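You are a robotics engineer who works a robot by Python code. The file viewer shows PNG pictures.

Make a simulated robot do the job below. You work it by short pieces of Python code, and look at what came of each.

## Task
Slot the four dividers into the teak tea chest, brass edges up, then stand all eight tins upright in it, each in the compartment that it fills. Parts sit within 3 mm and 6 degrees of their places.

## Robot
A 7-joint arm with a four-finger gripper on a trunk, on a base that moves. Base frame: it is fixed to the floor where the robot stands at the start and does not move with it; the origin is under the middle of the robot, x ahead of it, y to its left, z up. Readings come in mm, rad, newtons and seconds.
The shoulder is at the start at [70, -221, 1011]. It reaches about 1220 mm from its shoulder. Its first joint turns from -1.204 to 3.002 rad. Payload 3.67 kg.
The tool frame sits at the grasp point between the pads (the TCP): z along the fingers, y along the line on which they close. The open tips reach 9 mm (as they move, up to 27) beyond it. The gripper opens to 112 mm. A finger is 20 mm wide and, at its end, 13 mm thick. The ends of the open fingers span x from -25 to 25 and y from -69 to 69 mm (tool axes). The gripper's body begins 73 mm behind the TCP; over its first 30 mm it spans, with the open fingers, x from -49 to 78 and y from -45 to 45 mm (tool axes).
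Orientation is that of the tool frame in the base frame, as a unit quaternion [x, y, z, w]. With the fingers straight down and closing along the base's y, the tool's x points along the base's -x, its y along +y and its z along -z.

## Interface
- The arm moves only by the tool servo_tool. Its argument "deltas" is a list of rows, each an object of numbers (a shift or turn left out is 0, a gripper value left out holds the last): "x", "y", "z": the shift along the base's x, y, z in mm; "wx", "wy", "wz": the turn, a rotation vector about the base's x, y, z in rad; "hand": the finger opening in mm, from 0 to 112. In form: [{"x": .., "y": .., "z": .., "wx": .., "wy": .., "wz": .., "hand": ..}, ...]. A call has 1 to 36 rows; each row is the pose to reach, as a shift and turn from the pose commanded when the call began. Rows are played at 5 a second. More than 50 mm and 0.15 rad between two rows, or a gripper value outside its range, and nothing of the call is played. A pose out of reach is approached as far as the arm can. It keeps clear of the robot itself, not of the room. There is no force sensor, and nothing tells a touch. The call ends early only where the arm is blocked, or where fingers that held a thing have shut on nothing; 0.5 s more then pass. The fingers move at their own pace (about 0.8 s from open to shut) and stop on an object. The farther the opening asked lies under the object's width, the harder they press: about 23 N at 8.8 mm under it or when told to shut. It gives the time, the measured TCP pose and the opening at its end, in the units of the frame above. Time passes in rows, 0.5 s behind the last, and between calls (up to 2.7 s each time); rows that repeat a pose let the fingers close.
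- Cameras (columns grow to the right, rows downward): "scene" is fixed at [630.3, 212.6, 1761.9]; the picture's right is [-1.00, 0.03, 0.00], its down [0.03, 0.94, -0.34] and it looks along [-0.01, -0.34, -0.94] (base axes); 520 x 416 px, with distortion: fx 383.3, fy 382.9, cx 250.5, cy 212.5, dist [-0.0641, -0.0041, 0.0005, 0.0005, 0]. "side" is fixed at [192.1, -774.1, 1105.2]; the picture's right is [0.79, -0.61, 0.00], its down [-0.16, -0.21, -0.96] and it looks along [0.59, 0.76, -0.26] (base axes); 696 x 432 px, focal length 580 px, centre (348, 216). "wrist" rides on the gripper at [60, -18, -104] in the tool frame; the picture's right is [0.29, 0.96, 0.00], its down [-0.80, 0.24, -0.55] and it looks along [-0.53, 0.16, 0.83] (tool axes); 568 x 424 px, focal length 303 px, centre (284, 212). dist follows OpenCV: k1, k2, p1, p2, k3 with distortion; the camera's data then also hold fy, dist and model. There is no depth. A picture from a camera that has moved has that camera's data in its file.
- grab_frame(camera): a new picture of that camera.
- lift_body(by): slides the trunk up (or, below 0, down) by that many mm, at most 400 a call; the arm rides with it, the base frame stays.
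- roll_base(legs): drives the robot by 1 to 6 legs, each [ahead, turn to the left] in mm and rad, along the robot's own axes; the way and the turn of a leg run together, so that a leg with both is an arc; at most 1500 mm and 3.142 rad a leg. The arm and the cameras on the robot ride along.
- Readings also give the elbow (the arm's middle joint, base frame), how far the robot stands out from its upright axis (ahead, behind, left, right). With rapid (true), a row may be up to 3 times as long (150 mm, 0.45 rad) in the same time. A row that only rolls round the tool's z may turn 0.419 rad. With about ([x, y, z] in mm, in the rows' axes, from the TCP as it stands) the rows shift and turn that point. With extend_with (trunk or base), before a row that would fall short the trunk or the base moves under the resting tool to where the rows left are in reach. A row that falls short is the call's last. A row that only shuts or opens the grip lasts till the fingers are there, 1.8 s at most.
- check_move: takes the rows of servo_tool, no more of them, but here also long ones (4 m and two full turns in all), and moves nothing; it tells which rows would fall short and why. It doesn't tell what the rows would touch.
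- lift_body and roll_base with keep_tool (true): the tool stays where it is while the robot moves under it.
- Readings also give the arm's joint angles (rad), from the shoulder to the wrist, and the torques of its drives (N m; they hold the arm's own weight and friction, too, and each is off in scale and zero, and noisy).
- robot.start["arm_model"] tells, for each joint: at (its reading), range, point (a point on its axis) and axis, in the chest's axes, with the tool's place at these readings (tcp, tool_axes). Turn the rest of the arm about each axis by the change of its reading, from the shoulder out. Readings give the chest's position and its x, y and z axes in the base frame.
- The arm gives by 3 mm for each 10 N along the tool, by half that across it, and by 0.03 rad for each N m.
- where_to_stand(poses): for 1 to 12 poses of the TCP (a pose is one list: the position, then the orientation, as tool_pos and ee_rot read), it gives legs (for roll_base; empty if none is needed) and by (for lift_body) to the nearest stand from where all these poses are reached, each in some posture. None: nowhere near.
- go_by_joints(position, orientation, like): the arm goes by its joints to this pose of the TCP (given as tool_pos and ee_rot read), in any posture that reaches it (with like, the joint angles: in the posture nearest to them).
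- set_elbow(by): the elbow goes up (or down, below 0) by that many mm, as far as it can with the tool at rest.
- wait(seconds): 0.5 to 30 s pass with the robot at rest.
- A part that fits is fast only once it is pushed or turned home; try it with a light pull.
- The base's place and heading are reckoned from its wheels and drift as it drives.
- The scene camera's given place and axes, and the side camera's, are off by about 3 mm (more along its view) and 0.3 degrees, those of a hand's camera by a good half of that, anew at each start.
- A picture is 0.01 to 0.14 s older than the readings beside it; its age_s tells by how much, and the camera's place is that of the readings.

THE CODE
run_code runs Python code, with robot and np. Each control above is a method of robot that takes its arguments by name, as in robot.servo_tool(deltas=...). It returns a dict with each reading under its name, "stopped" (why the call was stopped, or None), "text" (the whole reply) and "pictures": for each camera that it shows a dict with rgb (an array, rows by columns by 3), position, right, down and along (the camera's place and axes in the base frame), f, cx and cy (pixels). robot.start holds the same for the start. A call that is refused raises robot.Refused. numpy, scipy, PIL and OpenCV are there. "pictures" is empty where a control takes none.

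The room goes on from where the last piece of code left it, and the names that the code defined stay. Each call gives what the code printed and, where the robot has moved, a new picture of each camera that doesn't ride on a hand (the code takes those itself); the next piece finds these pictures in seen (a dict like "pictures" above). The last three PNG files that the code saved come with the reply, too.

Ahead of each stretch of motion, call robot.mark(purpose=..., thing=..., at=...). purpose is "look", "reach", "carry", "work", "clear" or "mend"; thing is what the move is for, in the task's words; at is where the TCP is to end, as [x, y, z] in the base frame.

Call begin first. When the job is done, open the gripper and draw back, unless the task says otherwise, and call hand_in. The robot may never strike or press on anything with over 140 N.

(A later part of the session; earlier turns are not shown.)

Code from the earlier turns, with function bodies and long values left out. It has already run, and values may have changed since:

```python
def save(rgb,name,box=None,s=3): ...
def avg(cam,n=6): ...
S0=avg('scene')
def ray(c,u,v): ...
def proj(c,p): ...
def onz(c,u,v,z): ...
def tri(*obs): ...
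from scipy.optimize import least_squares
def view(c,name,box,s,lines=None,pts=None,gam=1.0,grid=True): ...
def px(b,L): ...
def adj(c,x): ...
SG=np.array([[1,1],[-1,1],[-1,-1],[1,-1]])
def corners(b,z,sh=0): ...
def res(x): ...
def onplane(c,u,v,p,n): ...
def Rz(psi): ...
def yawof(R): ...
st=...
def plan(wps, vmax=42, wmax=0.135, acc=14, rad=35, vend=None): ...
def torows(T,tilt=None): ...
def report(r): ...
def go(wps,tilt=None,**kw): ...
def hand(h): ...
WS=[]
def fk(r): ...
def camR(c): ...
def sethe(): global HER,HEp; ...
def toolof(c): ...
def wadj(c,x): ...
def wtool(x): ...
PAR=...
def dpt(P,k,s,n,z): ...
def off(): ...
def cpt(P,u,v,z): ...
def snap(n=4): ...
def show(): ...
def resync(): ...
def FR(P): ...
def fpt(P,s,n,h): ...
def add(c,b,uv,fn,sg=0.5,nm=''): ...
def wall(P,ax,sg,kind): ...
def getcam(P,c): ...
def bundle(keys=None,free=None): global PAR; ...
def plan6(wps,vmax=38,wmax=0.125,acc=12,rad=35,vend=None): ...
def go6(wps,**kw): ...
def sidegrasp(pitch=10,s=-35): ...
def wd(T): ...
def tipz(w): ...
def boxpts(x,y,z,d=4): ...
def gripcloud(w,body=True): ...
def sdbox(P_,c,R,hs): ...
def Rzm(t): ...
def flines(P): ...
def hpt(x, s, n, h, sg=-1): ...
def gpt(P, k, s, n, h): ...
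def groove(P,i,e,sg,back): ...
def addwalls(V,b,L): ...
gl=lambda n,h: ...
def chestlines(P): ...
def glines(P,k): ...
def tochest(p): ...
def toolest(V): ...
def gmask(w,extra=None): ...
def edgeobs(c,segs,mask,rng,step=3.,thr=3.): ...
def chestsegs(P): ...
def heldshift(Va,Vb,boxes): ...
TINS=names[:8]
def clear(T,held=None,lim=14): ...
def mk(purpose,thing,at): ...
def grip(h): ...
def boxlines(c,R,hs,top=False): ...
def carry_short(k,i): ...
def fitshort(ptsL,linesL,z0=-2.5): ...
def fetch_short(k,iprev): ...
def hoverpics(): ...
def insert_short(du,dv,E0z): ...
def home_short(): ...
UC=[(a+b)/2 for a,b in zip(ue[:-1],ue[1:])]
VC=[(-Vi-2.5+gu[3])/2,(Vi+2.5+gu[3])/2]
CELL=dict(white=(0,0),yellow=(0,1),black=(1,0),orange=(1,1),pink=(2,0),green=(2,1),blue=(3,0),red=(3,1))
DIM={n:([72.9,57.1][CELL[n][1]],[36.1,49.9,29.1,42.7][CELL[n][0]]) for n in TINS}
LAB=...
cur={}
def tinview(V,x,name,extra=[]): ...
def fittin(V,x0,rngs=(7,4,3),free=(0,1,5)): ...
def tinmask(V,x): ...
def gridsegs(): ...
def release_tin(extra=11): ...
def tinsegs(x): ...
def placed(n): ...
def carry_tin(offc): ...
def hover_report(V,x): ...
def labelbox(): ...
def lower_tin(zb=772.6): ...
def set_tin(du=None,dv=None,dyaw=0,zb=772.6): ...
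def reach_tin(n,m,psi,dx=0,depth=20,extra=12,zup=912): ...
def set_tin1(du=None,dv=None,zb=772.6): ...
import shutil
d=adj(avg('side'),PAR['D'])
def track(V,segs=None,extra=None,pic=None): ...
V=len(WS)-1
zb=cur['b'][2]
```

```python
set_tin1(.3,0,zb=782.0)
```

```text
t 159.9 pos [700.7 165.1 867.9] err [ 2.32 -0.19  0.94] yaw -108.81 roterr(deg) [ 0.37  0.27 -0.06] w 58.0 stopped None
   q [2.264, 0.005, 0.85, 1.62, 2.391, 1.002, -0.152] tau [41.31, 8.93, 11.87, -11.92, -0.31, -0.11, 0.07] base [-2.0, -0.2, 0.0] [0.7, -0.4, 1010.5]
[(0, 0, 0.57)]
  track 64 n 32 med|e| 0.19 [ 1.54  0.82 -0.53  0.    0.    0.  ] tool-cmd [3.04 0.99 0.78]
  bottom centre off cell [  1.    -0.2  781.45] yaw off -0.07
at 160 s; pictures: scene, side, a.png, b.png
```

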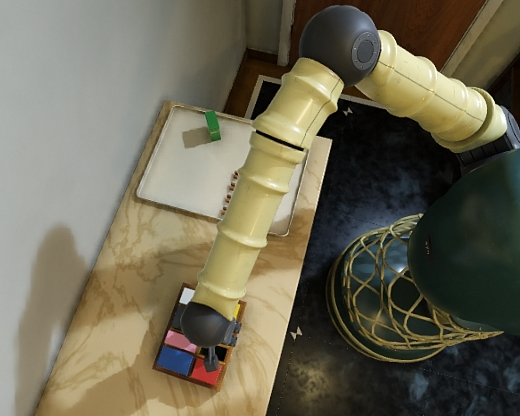

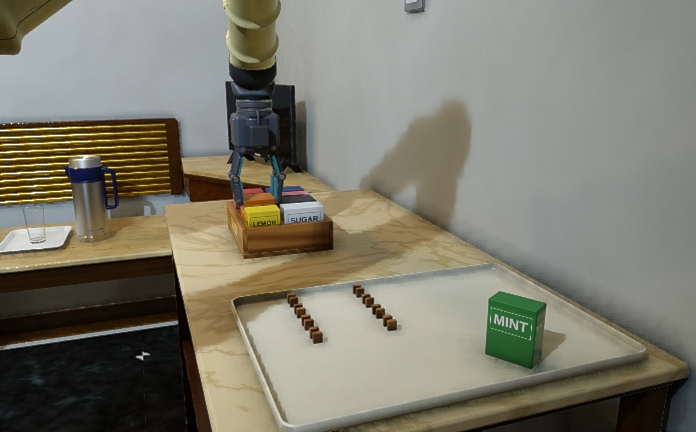

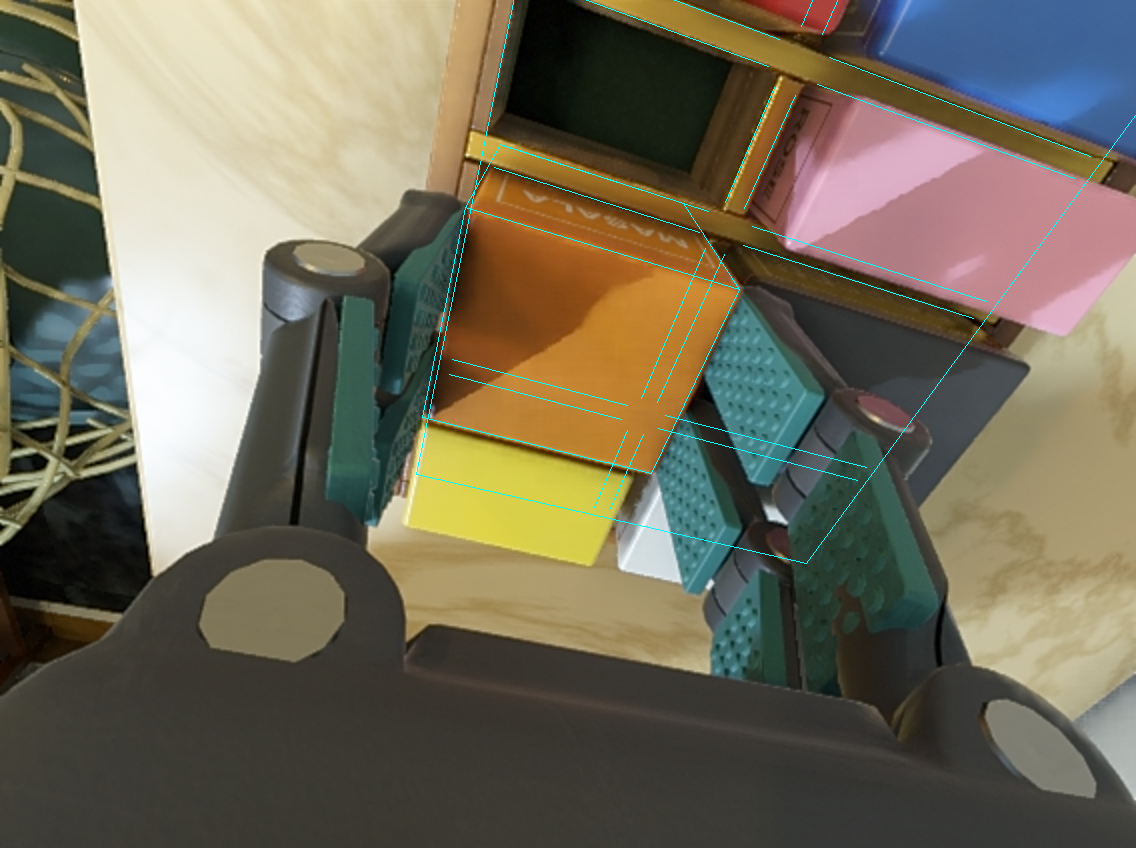

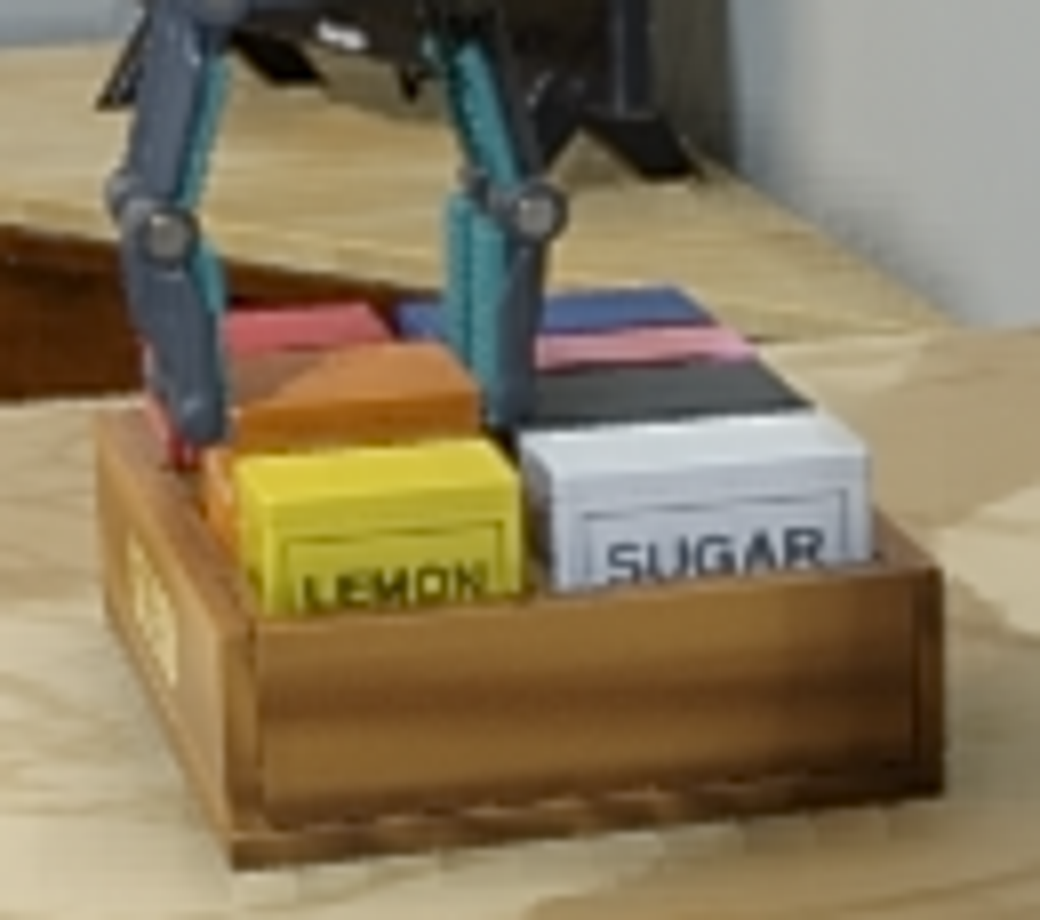

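```python
cur['x'][2]+=9
release_tin(7)
tinview(len(WS)-1,cur['x'],'a.png')
d=adj(avg('side'),PAR['D']); view(d,'b.png',(215,150,345,265),8,gam=.8)
```

```text
t 160.7 width 63.5 err [0.82 0.11 0.44] None
  tin in tool [ 1.45 -0.9  23.82  0.    0.    0.  ] n [27 25 14 24 28 31 28] e [ 0.83  0.08  2.08  1.44  0.22 -1.32 -1.32]
at 161 s; pictures: scene, side, a.png, b.png
```

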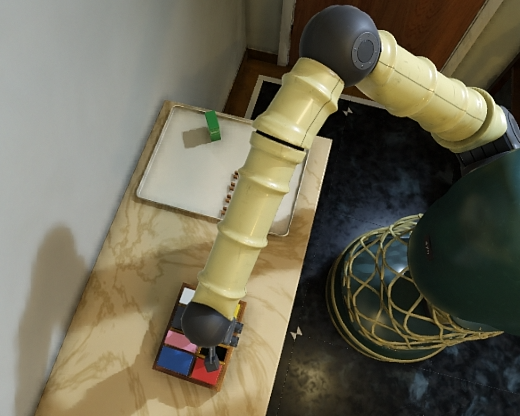

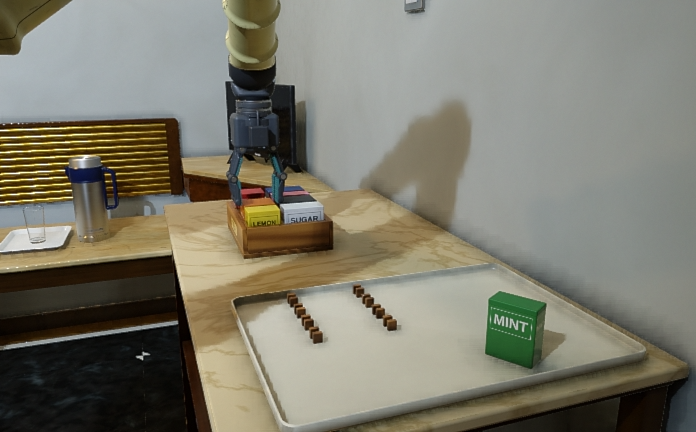

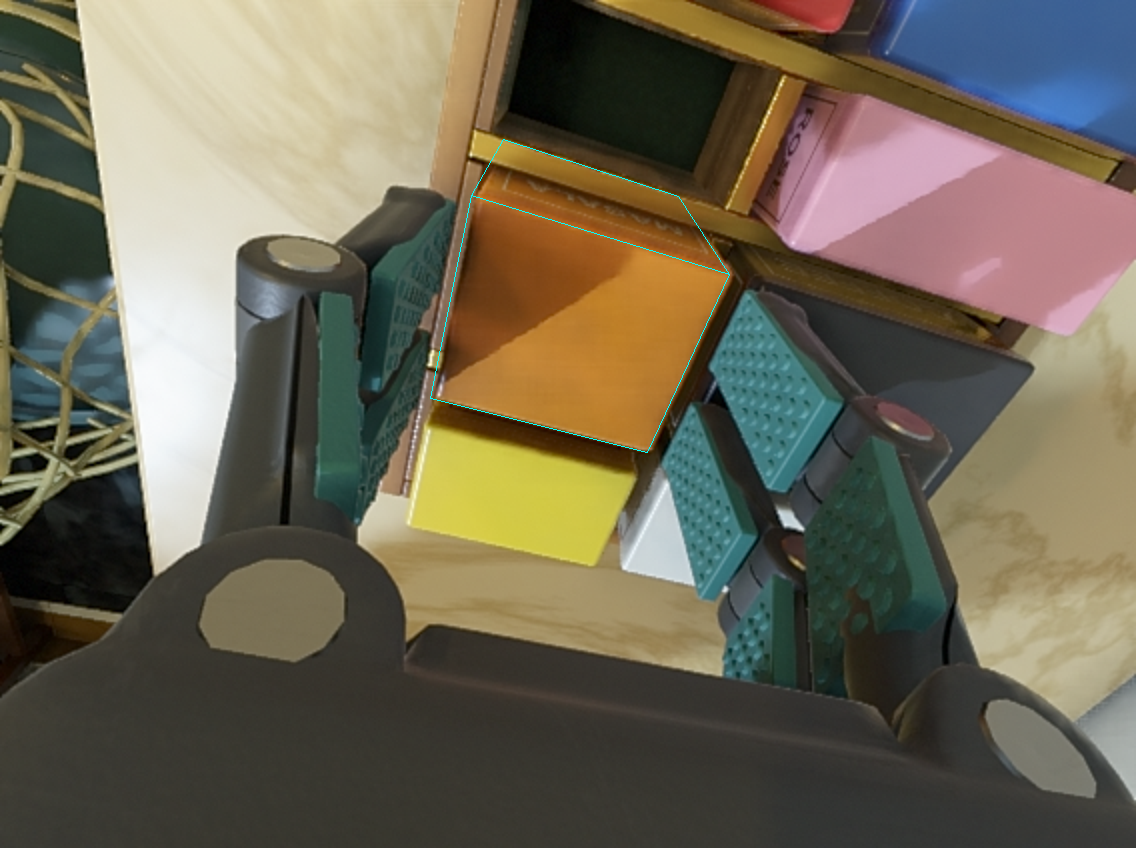

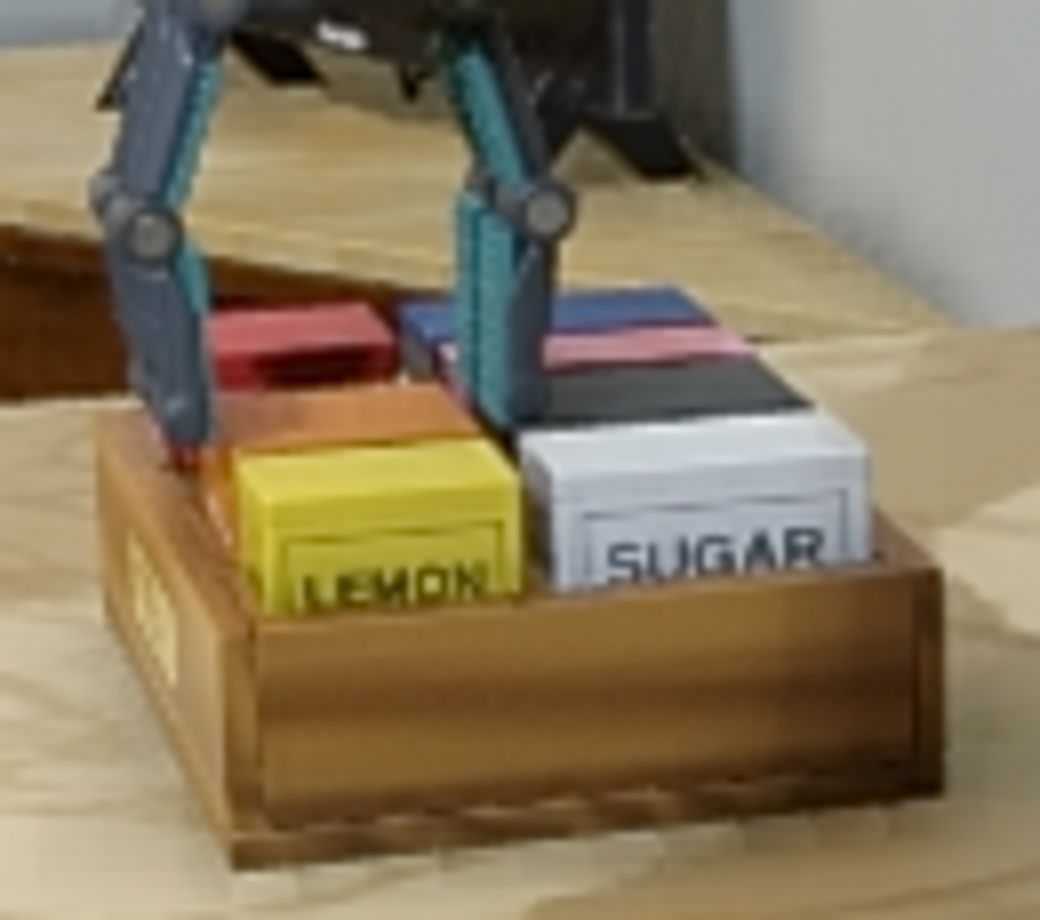

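```python
cur['ign']=('black','orange'); OFF=np.array([0.8,0.,0.4])
reach_tin('green','w',np.degrees(PAR['green'][2])-180,depth=9.5,zup=915)
assert np.abs(cur['x'][:2]).max()<3
shutil.copy('a.png','c.png')
x=fittin(len(WS)-1,cur['x'],(4,3),(0,1,2,5)); assert x[2]<17.5
carry_tin(np.array([2.1,0.7,0.3]))
print(heldshift(cur['VG'],len(WS)-1,labelbox()))
V=len(WS)-1; zb=cur['b'][2]
view(getcam(PAR,V),'c.png',(240,45,380,145),8,gam=.8,lines=[(cpt(PAR,UC[2]-14.3,VC[1]+28.3,zb),cpt(PAR,UC[2]+14.3,VC[1]+28.3,zb))])
```

```text
{'g:white': 6.2, 'g:yellow': 7.0, 'g:black': -0.3, 'g:orange': 3.2, 'g:green': 6.1}
t 165.1 pos [ 717.1 -406.8  853.4] err [-1.03 -0.47  0.6 ] yaw -75.37 roterr(deg) [-0.02  0.16 -0.06] w 40.3 stopped None
   q [2.396, 0.916, 0.564, 1.806, 1.983, 1.204, -1.258] tau [32.9, -22.57, 18.02, -7.85, -0.17, -0.23, 0.21] base [-2.0, -0.2, 0.0] [-0.2, 0.2, 1012.1]
   rows 20 rot err [-0.02  0.16 -0.06]
  view 66 cmd [ 718.13 -406.33  852.8 ] -75.31 cam-cmd [ 1.31 -0.43  0.1 ] yaw -75.39 tilt [-0.07 -0.15] | fk-cmd [-0.16 -0.03  2.25] yaw -75.43
  tin in tool [ 1.12  0.1  15.5   0.    0.   -0.98] n [13 11 18 25 10 35 27] e [ 0.98  0.7   0.51  0.67 -0.43  0.76  0.83]
  tin in tool [ 0.82  0.19 16.27  0.    0.   -1.04] n [14 11 19 24 10 35 32] e [ 1.21  0.26  0.34  1.02 -0.09  0.83  0.65]
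t 165.7 width 29.7 err [-0.33 -0.77  0.5 ] None
  tin in tool [ 0.25 -1.05 16.    0.    0.   -0.  ] n [12  8  0  0 12 27 24] e [ 1.46  0.16  0.    0.   -0.44  0.5   0.18]
{'held:pink': 9.0, 'held:red': 8.9, 'held:orange': 8.5, 'held:wv1': 5.8, 'held:L': 6.0, 'held:c2': 5.9, 'held:c1': 5.8}
t 171.2 pos [716.4 213.3 911.9] err [2.29 0.22 1.7 ] yaw -18.89 roterr(deg) [-0.13 -0.09 -0.14] w 29.7 stopped None
   q [2.131, 0.028, 1.084, 1.482, 2.21, 1.23, -1.613] tau [43.77, 8.27, 16.75, -9.92, -0.12, -0.16, 0.26] base [-2.0, -0.2, 0.0] [-0.5, -0.1, 1009.6]
   rows 25 rot err [-0.13 -0.09 -0.14]
  view 68 cmd [714.11 213.08 910.2 ] -18.75 cam-cmd [ 2.36 -0.1   0.18] yaw -18.91 tilt [-0.03 -0.23] | fk-cmd [0.59 0.73 0.08] yaw -18.93
  tin in tool [ 0.45 -1.35 15.86  0.    0.   -0.  ] n [12  8  0  1 14 34 34] e [-2.31  0.07  0.    1.42 -0.1   0.69 -0.81]
  track 68 n 62 med|e| 0.62 [-0.26  1.37  0.31  0.    0.   -0.19] tool-cmd [2.09 1.07 0.49]
  bottom centre off cell [ -0.5    0.26 823.33] yaw off -0.35
[(0, 0, 0.93)]
at 171 s; pictures: scene, side, a.png, b.png, c.png
```

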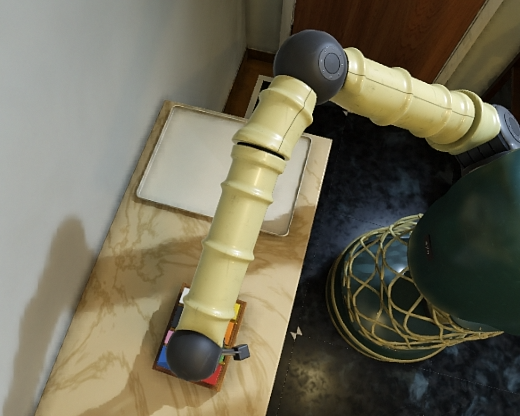

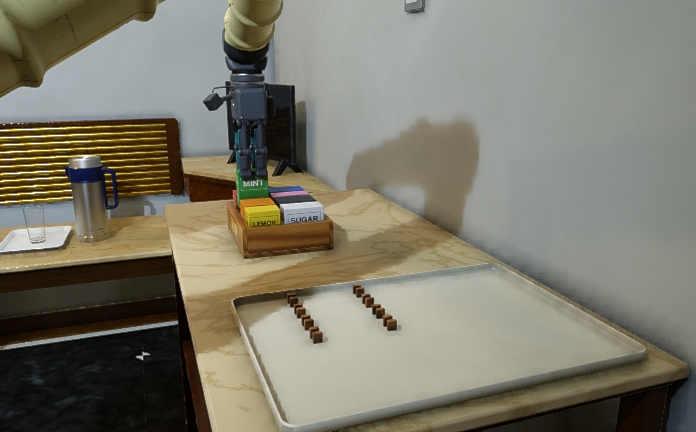

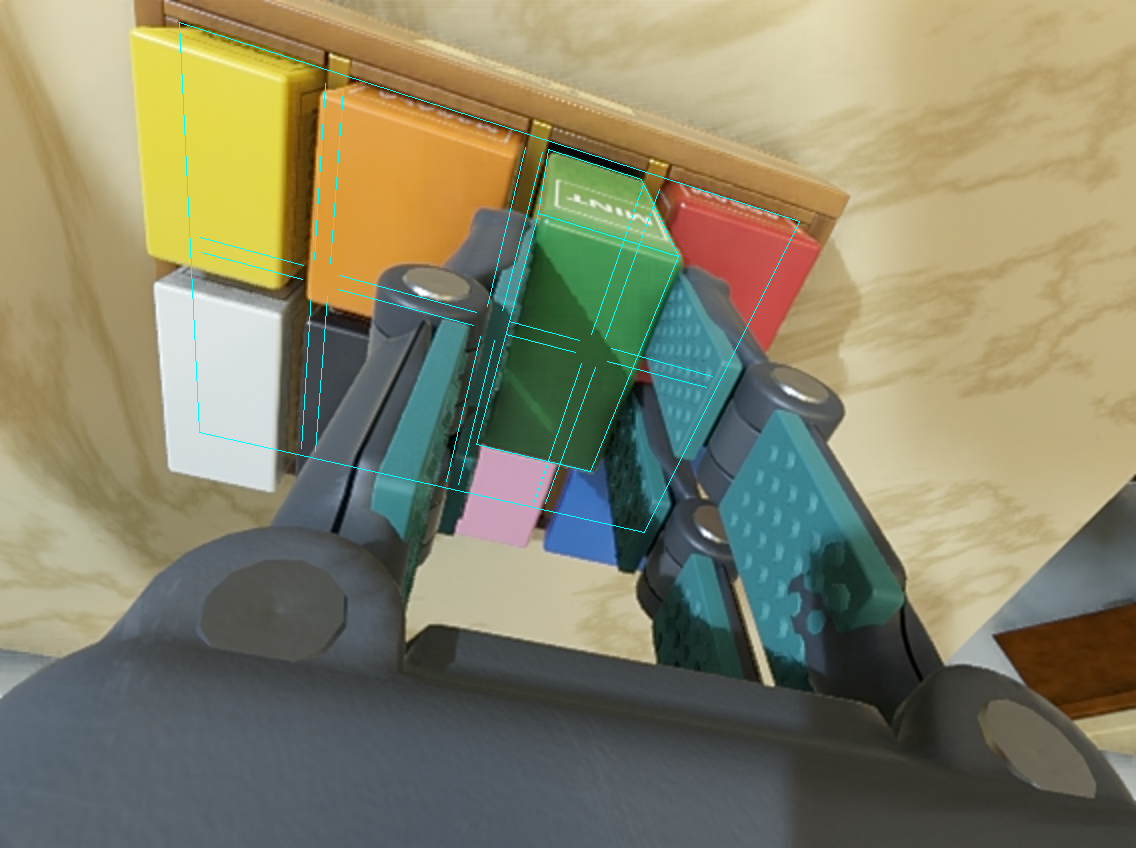

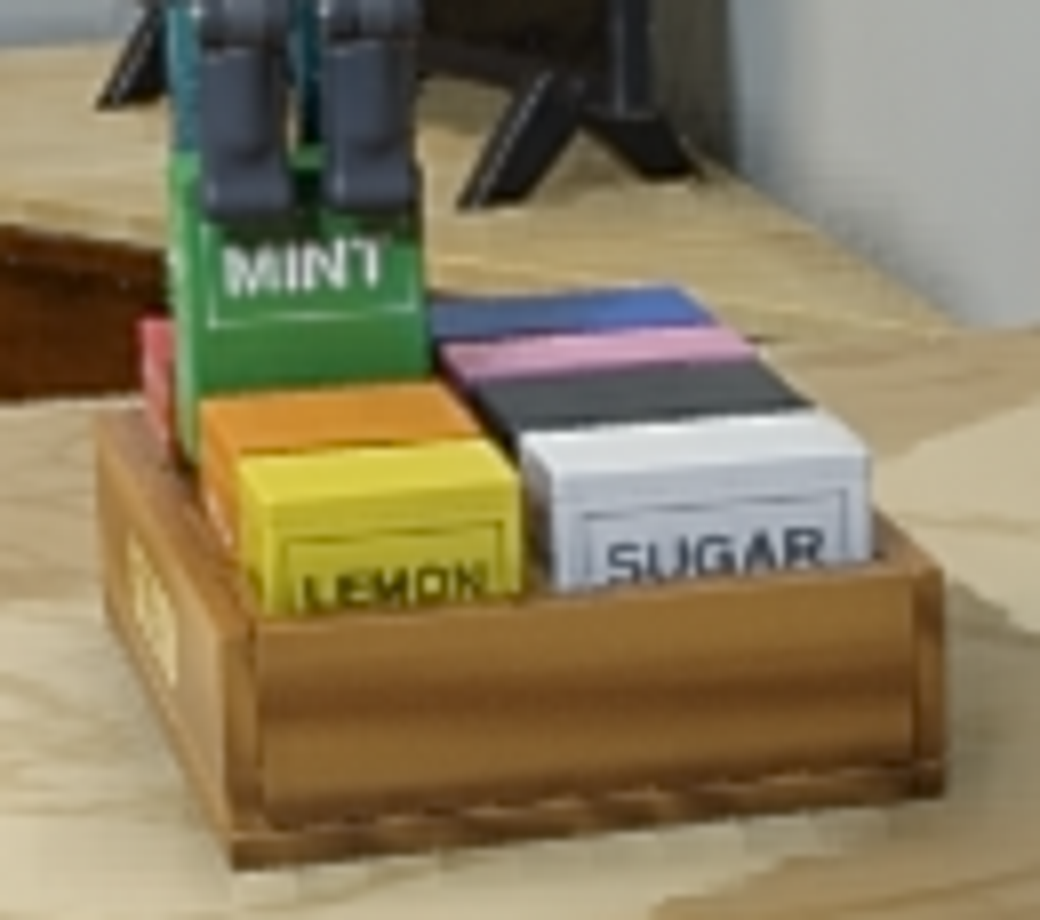

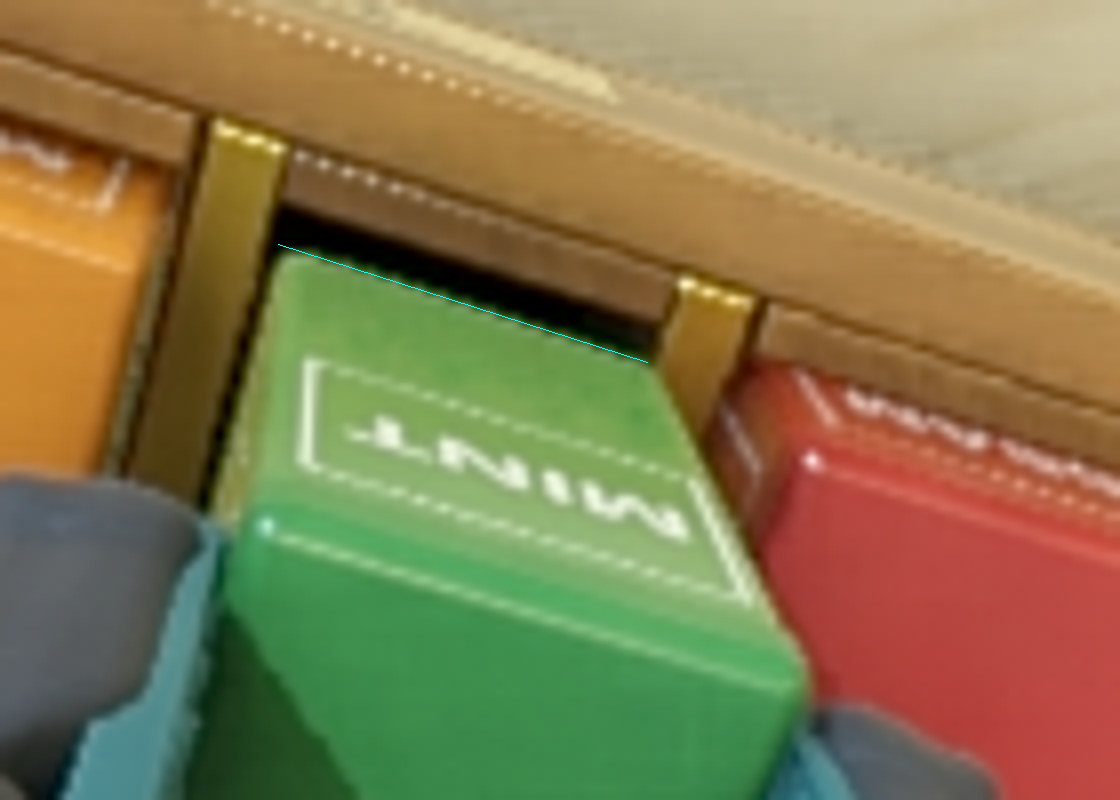

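```python
set_tin1(0.1,0,zb=783.2)
```

```text
t 173.2 pos [714.9 211.5 870.6] err [ 0.76 -1.67  0.53] yaw -18.89 roterr(deg) [-0.13 -0.09 -0.14] w 29.7 stopped None
   q [2.103, 0.016, 1.049, 1.503, 2.187, 1.176, -1.599] tau [43.79, 8.32, 16.66, -9.48, -0.11, -0.09, 0.02] base [-2.0, -0.2, 0.0] [0.5, -0.0, 1009.8]
[(0, 0, 0.9)]
  track 69 n 59 med|e| 0.76 [ 0.66  1.83  0.16  0.    0.   -0.35] tool-cmd [1.34 0.77 0.21]
  bottom centre off cell [ -0.86   0.83 782.92] yaw off -0.47
at 173 s; pictures: scene, side, a.png, b.png
```

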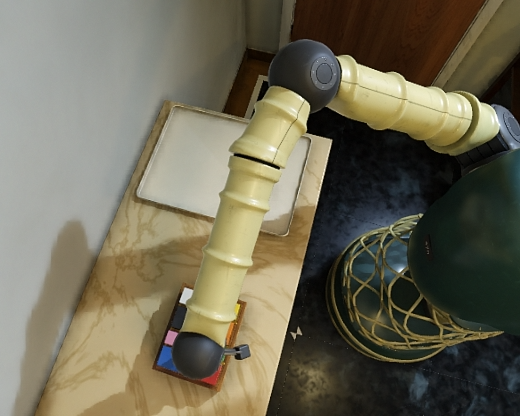

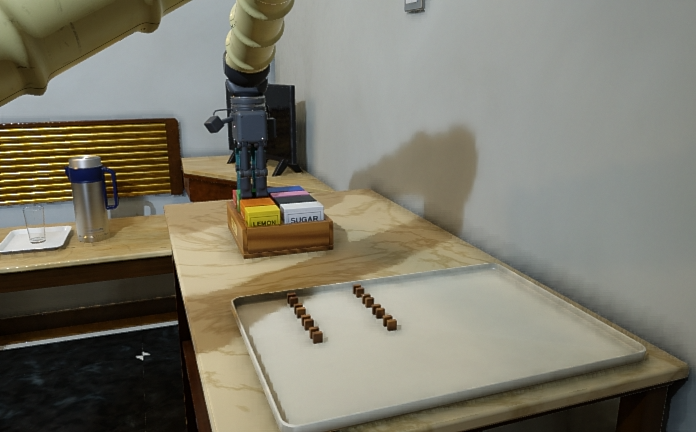

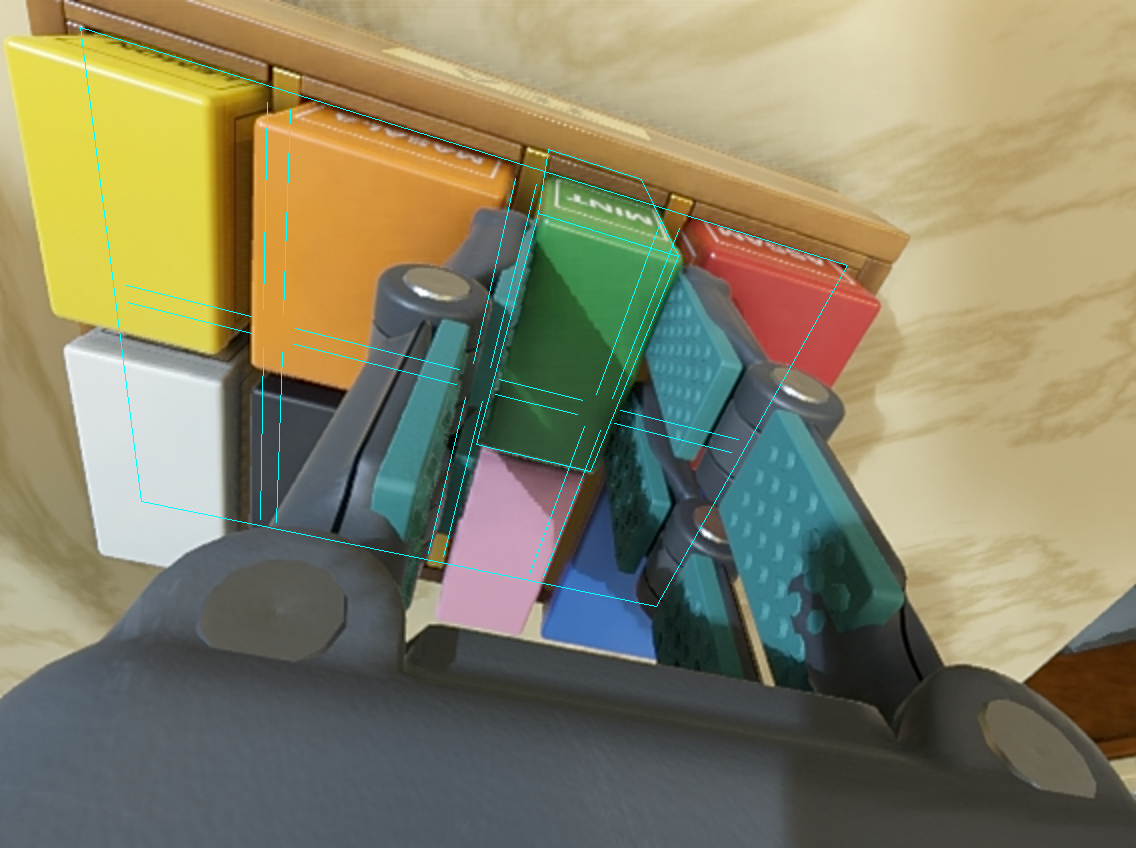

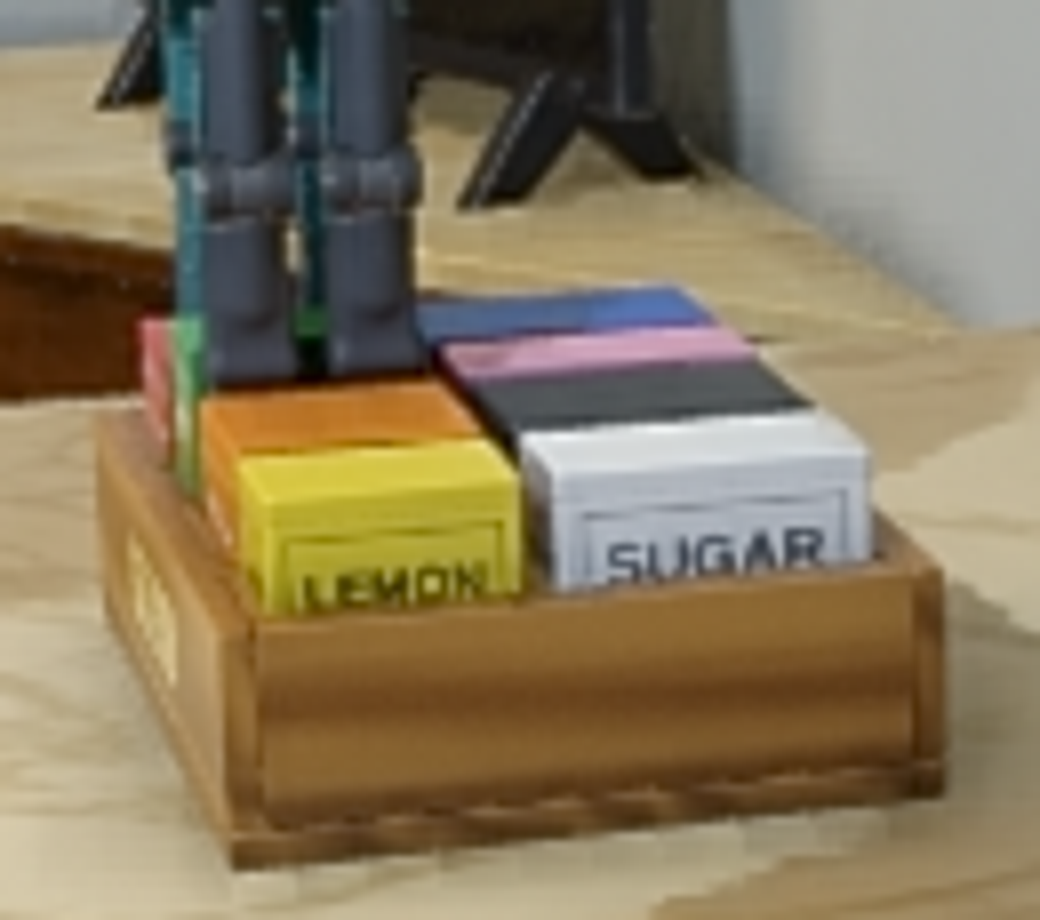

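```python
cur['x'][2]+=10; release_tin(7)
end=np.array([730,35,1010.]); mk('clear','Mint tin',end)
go6([(np.r_[st['p'][:2],940],None,60),(end,None,112)],rad=35)
w=snap(6); V=len(WS)-1
Sf=adj(avg('scene'),PAR['S']); Df=adj(avg('side'),PAR['D'])
LN=sum([boxlines(*placed(n),True) for n in TINS],[])
view(getcam(PAR,V),'a.png',(280,0,568,220),4,gam=.8,lines=LN)
view(Sf,'b.png',(140,270,260,405),8,gam=.8,lines=LN+chestlines(PAR)[:4])
view(Df,'c.png',(215,170,345,265),9,gam=.8,lines=LN+chestlines(PAR)[:4])
```

```text
t 174.0 width 35.4 err [ 0.86 -1.77  0.73] None
  tin in tool [ 0.45 -1.35 25.38  0.    0.   -0.  ] n [11  9  2 28 12 34 31] e [-3.18  1.01 -0.49  2.05 -2.86 -0.3  -0.62]
t 176.5 pos [ 730.7   33.7 1011.2] err [ 0.7 -1.3  1.2] yaw -18.76 roterr(deg) [-0.11  0.02 -0.01] w 111.7 stopped None
   q [2.264, 0.328, 1.065, 1.623, 2.225, 1.346, -1.77] tau [40.18, -0.92, 16.52, -11.95, -0.07, 0.13, 0.2] base [-2.0, -0.2, 0.0] [-0.1, 0.5, 1010.2]
   rows 10 rot err [-0.11  0.02 -0.01]
at 176 s; pictures: scene, side, a.png, b.png, c.png
```

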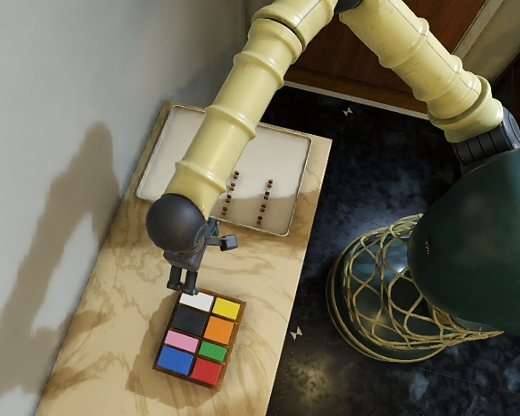

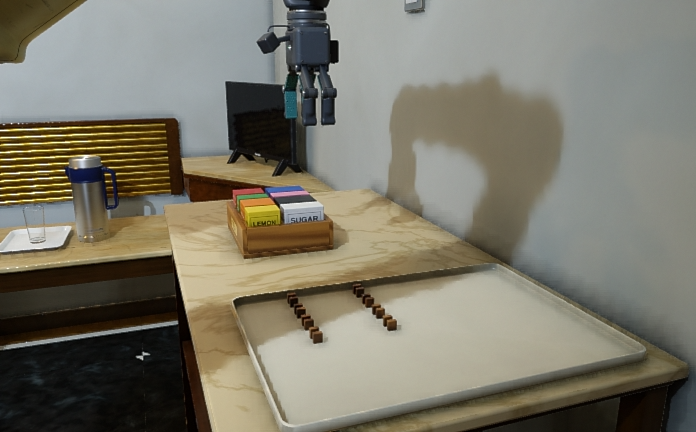

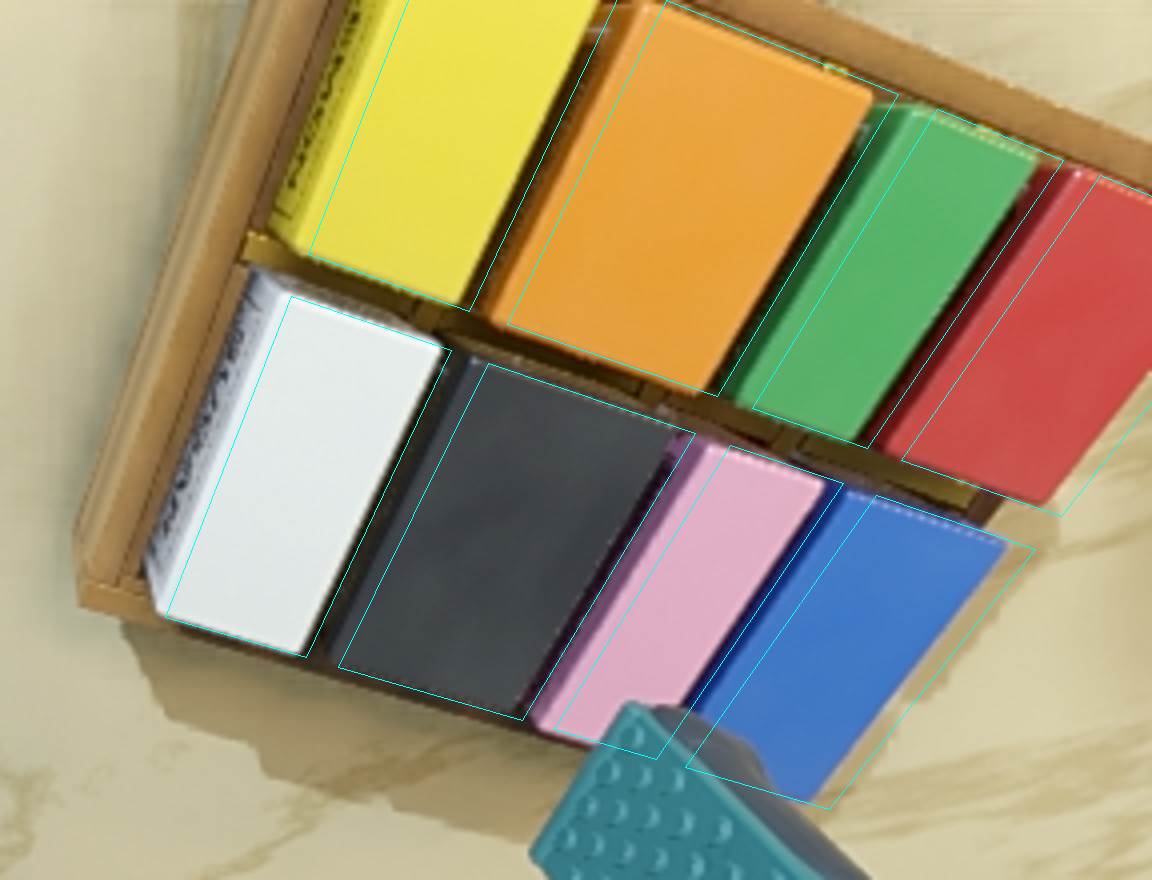

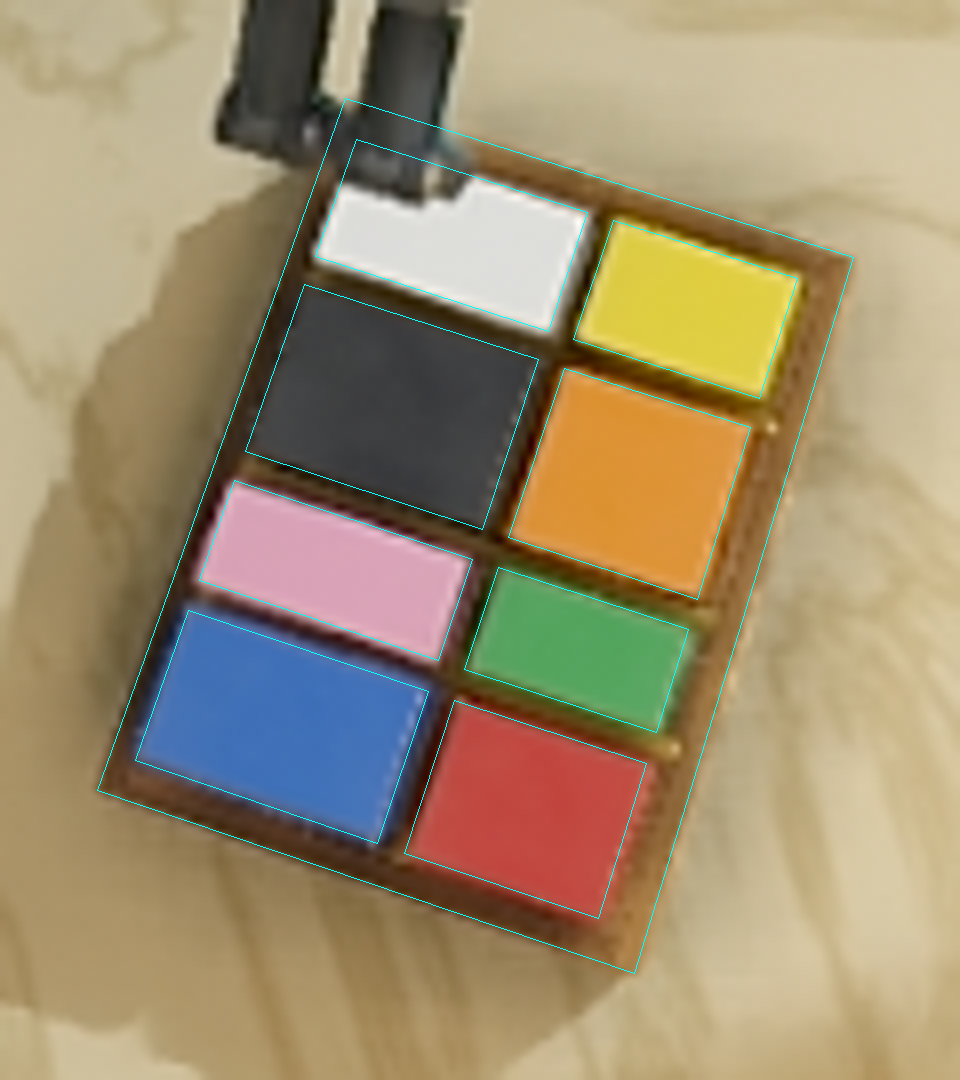

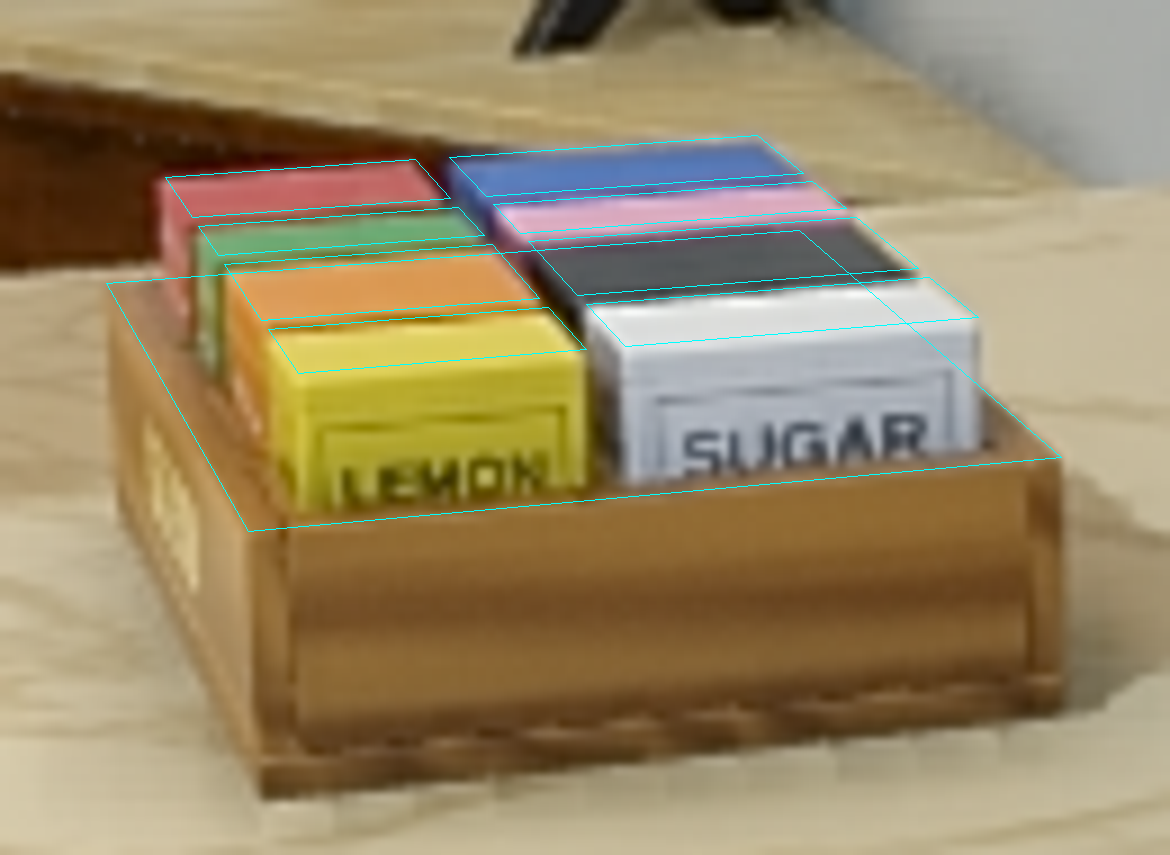

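```python
def fitrect(c,u,v,hu,hv,z,mask=None):
    x=np.zeros(3)
    def tr(x,L): return np.array([cpt(PAR,u+x[0]+a*np.cos(x[2])-b*np.sin(x[2]),v+x[1]+a*np.sin(x[2])+b*np.cos(x[2]),z) for a,b in L])
    Cn=SG*[hu,hv]; q=tr(x,Cn); segs=[(q[i]*.85+q[(i+1)%4]*.15,q[i]*.15+q[(i+1)%4]*.85,'e') for i in range(4)]
    Pn,Q,N,K=edgeobs(c,segs,mask,1.5); L=tochest(Pn)[:,:2]-[u,v]
    return least_squares(lambda x:((proj(c,tr(x,L))-Q)*N).sum(1),x,loss='soft_l1').x*[1,1,57.3]
ch0=fitrect(Sf,0,0,*PAR['chest'][3:5]/2,817.3); print('chest now',ch0,'at start',fitrect(adj(S0,PAR['S']),0,0,*PAR['chest'][3:5]/2,817.3))
for n in TINS: print(LAB[n],fitrect(Sf,UC[CELL[n][0]],VC[CELL[n][1]],DIM[n][1]/2,DIM[n][0]/2,844)-ch0)
```

```text
chest now [0.3  0.02 0.06] at start [-0.15 -0.37  0.83]
Masala tin [-0.63  0.13  0.38]
Mint tin [-0.82  1.16 -0.85]
Nilgiri tin [-1.17 -0.62  0.19]
Assam tin [ 0.11  1.57 -0.52]
Rose tin [ 0.22 -1.11  0.  ]
Sugar tin [0.53 0.76 0.25]
Lemon tin [-0.69  0.8  -0.76]
Coffee tin [-1.35  1.25 -0.04]
at 176 s; pictures: none, as the robot has not moved
```

Request:
hand_in()

```text
Handed in.
```

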